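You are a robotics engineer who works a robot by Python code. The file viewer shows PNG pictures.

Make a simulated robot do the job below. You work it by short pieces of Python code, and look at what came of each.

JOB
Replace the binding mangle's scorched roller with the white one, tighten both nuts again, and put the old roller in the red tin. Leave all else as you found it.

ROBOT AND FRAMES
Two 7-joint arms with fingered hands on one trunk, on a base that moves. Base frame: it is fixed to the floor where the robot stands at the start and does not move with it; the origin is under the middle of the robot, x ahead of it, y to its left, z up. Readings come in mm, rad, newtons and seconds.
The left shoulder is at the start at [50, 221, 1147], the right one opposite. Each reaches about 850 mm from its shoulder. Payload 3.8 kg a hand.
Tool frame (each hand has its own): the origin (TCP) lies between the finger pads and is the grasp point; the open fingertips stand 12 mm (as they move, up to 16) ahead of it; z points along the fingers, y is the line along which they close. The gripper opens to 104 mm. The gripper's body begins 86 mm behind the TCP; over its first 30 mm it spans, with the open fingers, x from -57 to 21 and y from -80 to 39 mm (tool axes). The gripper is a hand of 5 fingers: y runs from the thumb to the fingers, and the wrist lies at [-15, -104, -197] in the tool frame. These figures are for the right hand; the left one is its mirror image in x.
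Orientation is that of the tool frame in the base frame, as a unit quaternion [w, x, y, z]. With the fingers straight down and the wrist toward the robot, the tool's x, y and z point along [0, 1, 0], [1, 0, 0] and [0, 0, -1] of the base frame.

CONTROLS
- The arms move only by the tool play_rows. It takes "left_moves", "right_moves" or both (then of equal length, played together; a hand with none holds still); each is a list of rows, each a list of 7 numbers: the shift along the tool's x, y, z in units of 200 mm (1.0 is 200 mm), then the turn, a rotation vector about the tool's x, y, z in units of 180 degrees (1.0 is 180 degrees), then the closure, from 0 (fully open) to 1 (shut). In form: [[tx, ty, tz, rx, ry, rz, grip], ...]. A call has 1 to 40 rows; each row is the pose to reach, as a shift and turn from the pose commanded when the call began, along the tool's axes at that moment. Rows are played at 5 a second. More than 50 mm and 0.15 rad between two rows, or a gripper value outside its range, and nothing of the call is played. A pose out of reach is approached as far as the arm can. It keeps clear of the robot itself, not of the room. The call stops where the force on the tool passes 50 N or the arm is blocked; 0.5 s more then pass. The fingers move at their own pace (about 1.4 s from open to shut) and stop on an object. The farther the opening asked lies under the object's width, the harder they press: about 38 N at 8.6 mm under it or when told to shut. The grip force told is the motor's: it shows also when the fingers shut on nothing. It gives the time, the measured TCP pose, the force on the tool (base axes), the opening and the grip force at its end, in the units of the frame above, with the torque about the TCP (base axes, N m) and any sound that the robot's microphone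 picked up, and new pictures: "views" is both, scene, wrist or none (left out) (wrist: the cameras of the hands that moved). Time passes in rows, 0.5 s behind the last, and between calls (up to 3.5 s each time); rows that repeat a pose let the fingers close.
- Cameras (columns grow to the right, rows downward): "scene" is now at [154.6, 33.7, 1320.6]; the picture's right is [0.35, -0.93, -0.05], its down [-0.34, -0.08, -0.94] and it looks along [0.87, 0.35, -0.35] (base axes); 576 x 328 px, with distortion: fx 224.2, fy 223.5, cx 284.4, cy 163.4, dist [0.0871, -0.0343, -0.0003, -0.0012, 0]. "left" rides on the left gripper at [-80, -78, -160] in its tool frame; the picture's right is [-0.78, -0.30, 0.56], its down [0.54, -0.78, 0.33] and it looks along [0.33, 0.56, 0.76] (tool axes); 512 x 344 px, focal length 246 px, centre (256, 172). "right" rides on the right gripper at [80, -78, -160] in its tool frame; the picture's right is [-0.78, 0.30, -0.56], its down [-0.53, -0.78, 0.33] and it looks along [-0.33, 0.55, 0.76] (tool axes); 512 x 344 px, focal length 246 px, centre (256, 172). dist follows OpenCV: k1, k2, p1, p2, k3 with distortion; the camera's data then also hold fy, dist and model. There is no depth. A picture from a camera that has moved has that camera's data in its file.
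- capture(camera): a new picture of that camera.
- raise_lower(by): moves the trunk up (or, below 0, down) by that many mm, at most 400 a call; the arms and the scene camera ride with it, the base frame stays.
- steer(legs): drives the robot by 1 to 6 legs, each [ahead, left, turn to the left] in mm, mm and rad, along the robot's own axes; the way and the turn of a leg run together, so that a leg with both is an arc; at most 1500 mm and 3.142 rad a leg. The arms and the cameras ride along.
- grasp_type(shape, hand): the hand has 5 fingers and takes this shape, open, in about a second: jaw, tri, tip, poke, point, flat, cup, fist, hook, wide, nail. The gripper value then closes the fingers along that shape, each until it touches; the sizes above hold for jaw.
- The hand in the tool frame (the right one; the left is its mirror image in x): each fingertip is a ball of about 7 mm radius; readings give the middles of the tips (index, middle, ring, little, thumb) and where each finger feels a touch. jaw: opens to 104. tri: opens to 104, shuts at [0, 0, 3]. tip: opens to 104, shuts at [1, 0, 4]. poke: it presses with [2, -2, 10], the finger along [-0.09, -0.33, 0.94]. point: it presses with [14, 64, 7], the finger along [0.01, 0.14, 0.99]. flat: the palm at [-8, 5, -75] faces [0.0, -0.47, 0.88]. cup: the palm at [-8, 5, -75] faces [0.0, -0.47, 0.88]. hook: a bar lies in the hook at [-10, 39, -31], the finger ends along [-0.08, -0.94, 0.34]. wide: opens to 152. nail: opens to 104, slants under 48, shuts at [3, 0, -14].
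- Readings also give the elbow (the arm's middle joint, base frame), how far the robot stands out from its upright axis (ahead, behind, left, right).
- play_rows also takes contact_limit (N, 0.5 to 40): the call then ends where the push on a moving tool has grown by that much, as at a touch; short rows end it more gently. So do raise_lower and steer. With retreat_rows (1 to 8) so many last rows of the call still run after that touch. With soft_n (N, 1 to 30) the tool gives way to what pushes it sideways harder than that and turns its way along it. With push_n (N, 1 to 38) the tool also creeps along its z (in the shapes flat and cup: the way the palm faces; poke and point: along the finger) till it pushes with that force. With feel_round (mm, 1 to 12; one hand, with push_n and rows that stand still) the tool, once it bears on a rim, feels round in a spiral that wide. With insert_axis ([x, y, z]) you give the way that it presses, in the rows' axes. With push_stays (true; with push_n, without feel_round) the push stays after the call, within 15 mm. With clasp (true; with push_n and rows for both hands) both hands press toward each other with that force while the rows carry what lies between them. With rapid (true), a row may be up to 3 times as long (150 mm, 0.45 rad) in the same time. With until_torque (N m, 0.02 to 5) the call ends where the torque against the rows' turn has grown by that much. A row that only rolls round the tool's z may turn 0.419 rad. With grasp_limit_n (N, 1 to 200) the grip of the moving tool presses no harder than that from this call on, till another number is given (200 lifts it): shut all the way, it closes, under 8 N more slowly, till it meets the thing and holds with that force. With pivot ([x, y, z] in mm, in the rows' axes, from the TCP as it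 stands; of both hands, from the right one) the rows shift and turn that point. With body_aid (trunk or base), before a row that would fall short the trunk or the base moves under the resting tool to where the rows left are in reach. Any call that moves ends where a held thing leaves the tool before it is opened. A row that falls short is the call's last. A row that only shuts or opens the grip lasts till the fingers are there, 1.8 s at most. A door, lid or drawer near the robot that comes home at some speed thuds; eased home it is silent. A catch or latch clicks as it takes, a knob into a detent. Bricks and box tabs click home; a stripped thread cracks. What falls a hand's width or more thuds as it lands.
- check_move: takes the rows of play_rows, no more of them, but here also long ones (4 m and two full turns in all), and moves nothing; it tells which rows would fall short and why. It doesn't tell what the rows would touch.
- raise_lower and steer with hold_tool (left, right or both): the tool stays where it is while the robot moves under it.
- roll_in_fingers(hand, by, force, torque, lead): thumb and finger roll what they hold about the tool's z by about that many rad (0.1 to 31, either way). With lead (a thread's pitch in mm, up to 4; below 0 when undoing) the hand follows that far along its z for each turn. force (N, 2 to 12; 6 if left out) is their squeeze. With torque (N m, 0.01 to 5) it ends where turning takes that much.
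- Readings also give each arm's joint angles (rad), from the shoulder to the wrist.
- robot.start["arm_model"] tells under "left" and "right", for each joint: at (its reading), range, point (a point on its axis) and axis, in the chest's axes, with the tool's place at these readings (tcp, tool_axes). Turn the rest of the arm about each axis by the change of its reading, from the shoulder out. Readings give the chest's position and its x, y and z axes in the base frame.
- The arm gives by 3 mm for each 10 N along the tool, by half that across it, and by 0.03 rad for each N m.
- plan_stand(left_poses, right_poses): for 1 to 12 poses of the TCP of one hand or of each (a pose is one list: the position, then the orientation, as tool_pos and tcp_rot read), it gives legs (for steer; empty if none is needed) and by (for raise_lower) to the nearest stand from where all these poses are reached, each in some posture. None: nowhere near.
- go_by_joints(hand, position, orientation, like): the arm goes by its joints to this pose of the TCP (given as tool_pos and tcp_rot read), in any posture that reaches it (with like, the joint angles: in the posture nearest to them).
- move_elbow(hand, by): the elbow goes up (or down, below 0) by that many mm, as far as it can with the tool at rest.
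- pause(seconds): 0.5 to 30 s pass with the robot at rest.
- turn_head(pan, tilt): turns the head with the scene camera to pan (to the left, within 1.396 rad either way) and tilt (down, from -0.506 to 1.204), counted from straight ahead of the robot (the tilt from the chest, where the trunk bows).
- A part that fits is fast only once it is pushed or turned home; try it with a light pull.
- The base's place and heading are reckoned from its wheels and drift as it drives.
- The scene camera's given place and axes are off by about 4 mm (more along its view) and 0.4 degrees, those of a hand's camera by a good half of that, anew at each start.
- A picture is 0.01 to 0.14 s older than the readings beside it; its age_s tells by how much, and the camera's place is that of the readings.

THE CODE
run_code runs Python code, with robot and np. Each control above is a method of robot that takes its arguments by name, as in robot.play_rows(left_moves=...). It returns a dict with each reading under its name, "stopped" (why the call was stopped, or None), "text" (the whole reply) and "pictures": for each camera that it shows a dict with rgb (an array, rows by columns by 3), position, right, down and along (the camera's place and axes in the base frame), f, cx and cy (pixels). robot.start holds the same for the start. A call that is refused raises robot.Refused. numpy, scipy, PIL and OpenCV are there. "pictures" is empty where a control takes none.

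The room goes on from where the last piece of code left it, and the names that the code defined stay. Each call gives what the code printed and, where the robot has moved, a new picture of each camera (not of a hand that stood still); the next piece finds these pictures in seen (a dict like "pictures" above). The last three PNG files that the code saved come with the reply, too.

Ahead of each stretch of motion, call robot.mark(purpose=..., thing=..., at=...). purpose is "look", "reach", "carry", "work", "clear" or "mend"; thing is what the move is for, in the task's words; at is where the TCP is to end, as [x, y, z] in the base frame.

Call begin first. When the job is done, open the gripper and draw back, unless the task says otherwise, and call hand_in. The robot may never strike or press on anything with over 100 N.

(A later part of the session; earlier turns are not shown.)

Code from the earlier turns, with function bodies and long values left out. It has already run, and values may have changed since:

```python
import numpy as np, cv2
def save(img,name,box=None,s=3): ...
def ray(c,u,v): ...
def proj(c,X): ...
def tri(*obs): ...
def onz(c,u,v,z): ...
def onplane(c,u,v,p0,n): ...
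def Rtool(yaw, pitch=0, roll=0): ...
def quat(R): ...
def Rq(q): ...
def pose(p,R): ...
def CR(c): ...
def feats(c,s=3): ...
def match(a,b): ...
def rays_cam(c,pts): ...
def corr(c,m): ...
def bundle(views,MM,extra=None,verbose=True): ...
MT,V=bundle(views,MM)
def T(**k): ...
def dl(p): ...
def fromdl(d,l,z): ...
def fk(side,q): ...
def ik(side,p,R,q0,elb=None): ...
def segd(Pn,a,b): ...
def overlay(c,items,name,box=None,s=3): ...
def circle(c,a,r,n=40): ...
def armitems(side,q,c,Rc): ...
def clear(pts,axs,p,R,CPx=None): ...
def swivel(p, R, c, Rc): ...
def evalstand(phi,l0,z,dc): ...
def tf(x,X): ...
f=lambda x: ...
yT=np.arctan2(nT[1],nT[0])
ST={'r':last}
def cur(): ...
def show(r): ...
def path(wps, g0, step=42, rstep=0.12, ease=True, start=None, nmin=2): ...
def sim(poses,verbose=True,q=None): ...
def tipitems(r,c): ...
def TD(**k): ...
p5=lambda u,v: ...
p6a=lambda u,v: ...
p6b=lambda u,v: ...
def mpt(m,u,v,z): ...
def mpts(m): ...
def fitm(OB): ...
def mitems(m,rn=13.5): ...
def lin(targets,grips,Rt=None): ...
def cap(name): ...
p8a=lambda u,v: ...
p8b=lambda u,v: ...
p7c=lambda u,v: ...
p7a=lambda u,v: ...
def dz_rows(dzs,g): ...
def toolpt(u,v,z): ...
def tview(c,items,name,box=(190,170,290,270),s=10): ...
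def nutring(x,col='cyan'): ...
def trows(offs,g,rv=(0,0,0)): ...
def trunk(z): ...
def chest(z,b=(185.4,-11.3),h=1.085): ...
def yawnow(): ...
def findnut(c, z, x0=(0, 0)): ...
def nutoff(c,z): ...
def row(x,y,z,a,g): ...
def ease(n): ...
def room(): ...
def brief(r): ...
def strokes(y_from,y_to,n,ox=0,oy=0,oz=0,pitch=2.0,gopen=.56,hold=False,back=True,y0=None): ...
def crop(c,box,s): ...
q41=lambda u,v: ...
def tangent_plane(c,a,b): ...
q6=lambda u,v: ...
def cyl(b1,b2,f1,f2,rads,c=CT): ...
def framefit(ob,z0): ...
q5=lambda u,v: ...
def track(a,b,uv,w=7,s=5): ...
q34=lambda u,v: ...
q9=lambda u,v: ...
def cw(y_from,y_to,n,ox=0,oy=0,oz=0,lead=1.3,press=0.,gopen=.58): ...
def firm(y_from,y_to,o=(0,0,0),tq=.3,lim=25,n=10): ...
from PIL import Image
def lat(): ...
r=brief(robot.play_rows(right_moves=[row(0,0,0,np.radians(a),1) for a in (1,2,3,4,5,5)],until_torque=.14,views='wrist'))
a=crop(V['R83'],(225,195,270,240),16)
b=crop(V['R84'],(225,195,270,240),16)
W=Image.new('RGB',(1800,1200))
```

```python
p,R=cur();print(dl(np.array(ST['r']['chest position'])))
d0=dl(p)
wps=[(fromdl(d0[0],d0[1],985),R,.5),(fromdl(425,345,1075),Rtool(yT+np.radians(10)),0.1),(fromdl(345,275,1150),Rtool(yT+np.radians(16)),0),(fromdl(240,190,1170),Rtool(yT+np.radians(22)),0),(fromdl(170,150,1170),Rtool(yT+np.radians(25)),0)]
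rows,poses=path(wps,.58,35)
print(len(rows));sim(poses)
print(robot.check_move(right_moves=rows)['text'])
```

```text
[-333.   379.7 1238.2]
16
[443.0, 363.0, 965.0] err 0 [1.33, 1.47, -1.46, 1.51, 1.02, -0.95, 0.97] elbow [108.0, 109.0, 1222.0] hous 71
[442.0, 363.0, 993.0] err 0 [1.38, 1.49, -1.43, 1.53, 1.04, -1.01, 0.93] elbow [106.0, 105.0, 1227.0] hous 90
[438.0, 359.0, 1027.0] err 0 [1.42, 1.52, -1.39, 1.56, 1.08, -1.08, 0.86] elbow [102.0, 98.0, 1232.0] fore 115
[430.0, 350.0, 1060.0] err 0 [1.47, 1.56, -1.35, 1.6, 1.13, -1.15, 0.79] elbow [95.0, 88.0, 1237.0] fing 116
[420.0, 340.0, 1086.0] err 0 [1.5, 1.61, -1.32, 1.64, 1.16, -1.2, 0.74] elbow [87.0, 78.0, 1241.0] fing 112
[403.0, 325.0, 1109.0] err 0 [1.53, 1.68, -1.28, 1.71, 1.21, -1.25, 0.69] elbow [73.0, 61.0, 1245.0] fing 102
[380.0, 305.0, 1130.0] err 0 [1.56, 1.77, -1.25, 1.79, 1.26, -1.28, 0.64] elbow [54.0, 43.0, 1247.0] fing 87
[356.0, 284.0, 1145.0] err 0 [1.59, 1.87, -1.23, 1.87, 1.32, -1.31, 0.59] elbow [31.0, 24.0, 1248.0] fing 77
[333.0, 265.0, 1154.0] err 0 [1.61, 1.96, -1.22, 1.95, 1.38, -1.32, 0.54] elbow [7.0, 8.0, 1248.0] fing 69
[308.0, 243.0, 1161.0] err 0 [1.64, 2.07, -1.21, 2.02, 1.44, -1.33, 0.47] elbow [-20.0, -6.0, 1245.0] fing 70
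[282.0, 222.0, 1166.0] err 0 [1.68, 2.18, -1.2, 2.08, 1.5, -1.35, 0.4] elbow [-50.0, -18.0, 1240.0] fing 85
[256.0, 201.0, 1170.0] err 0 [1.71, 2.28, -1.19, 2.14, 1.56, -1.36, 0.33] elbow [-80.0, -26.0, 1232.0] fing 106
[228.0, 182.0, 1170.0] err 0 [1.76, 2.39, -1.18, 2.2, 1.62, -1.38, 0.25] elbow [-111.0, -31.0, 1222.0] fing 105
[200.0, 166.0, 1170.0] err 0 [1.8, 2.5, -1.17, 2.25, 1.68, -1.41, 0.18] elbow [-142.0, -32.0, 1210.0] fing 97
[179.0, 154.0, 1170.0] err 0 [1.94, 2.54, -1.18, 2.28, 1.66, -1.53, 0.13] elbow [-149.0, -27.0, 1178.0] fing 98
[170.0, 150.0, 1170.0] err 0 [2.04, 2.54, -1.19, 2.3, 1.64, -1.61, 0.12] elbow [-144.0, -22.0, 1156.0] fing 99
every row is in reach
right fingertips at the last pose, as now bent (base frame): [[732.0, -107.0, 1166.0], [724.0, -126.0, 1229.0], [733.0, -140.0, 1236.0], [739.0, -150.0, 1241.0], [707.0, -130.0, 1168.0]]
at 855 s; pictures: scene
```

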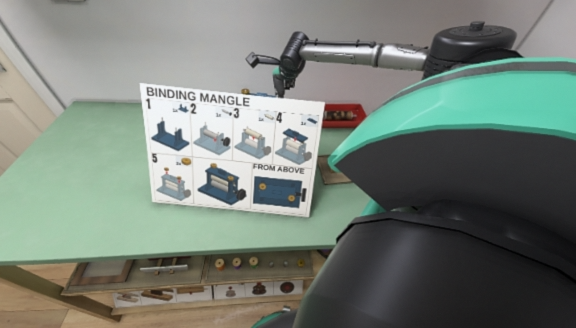

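```python
robot.mark(purpose="clear", thing="nut on the near stud", at=[float(x) for x in fromdl(240,190,1170)])
rows,poses=path(wps[:4],.58,35)
r=show(robot.play_rows(right_moves=[row(0,0,0,0,.58)]+rows,grasp_limit_n=200,views='both'))
V['R85']=r['pictures']['right'];V['S85']=r['pictures']['scene']
crop(V['R85'],(0,0,512,344),3).save('f1.png')
```

```text
t 859.1 stopped None | tcp [779.2, -61.7, 1169.2] dl [237.5, 193.9, 1169.2] rot(d,l,z) deg [0.2, -0.0, 21.1]
   F [0.1, -0.5, -0.2] M [-0.04, 0.01, -0.01] w 99.4 gf 0.1 q [1.744, 2.347, -1.173, 2.187, 1.588, -1.388, 0.316] elbow [-96.3, -27.2, 1223.7]
    right_fingertips: [[1.0, 56.7, 3.0], [-9.6, -2.5, -46.6], [-25.6, -6.4, -55.1], [-36.5, -8.4, -62.1], [0.1, -59.8, 1.9]]
    right joints allow a turn about the tool's z of: [3.142, -1.92]
at 859 s; pictures: scene, right, f1.png
```

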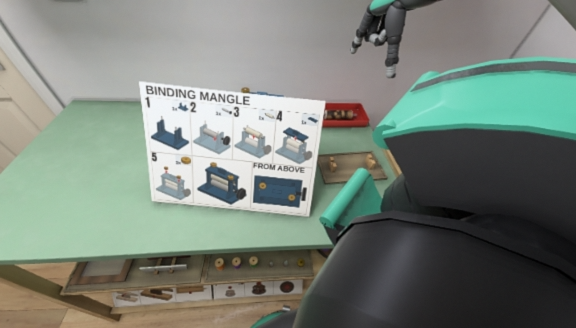

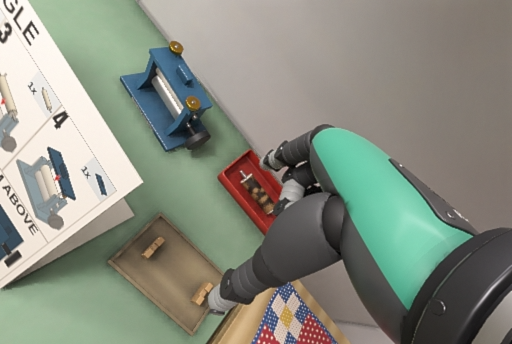

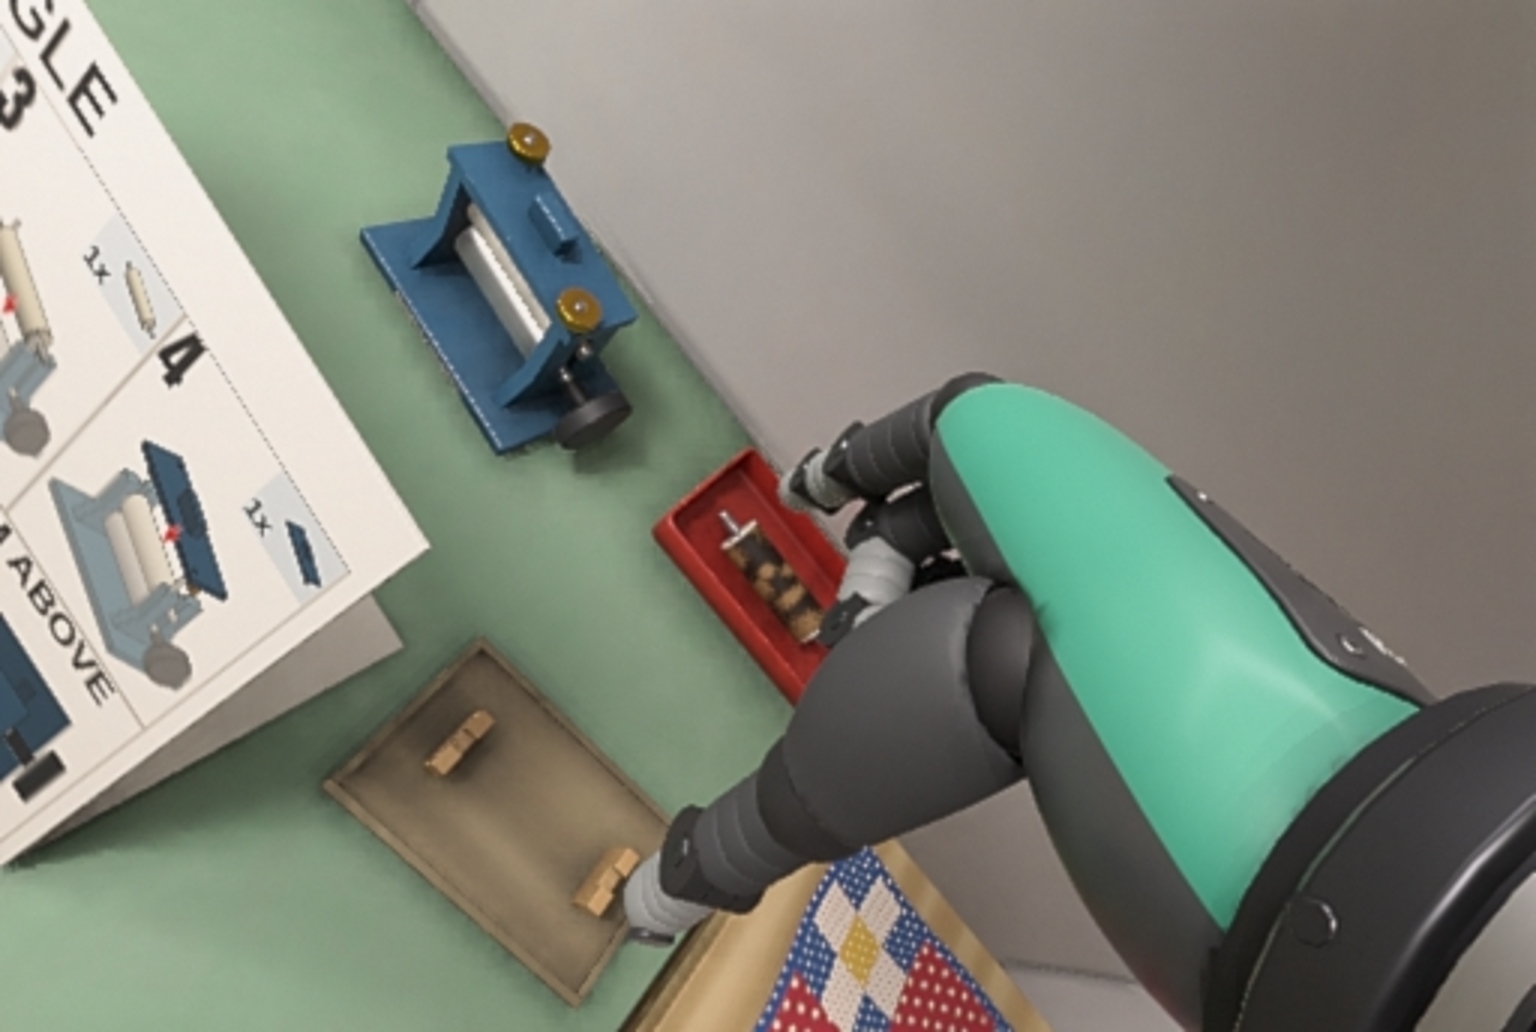

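```python
c=corr(V['R85'],MT['R'])
print('near',dl(onz(c,581/3,307/3,953)),'far',dl(onz(c,531/3,140/3,953)))
W=Image.new('RGB',(1800,900))
W.paste(crop(V['R85'],(105,30,235,160),900/130),(0,0))
W.paste(crop(V['R5'],(100,60,340,300),900/240),(900,0))
W.save('final.png')
```

```text
near [437.2 363.1 953. ] far [492.9 475.  953. ]
at 859 s; pictures: final.png
```

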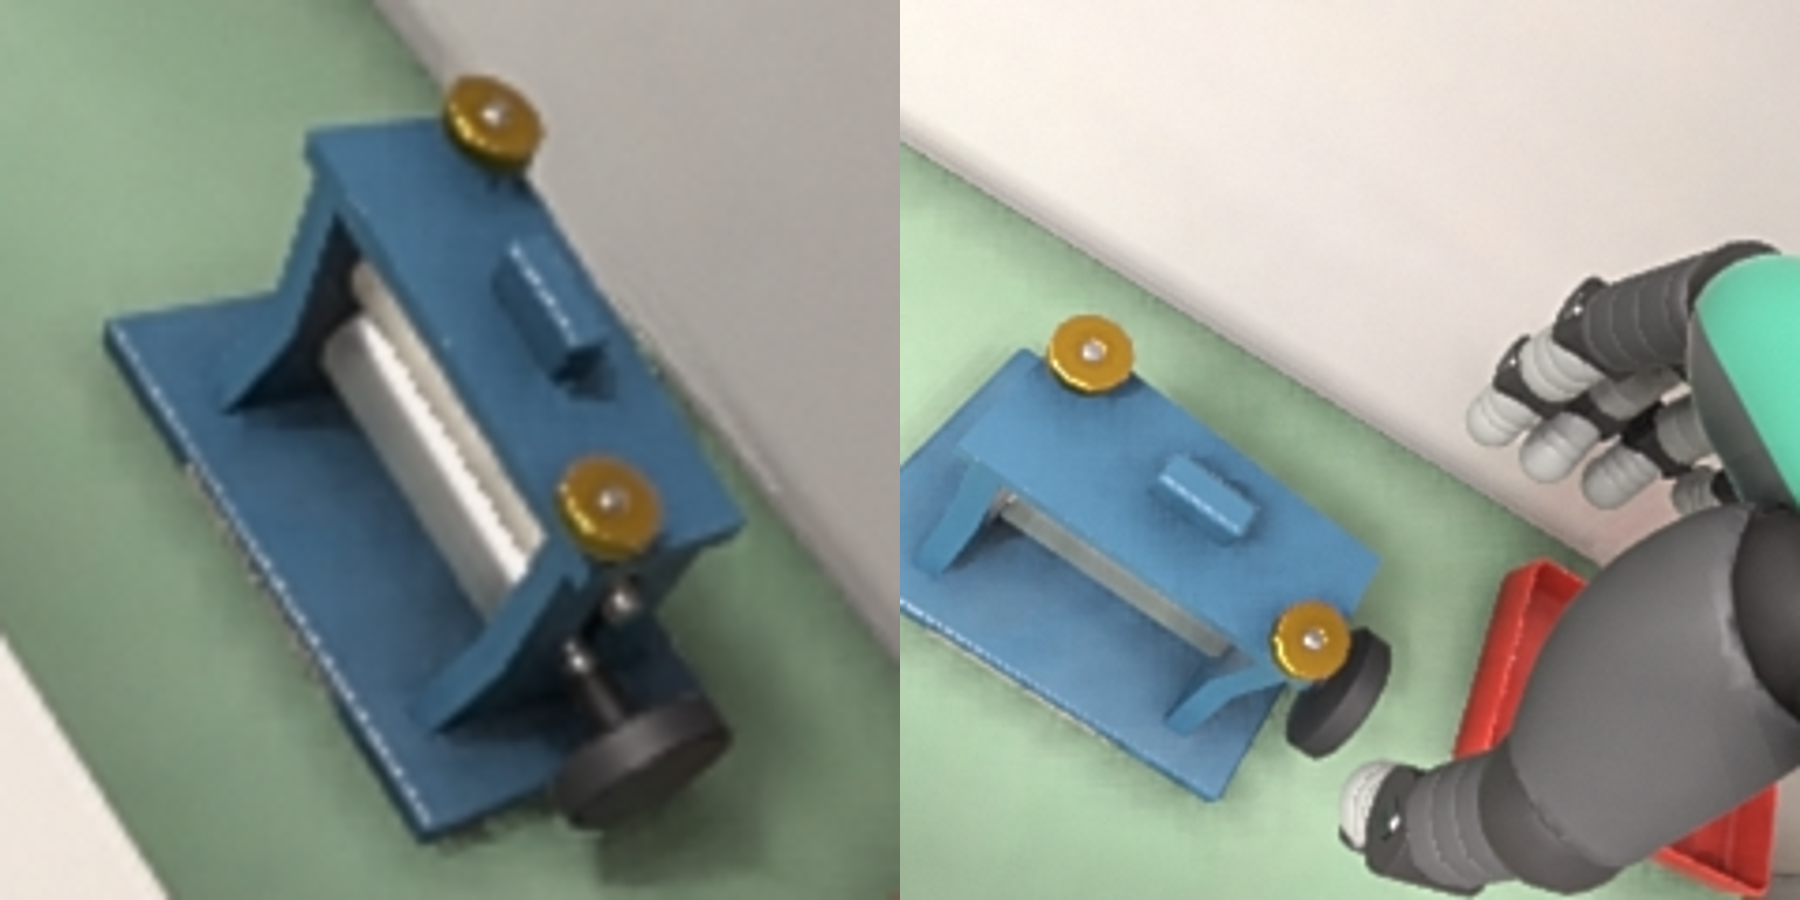

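Request:
hand_in()

```text
Handed in.
```

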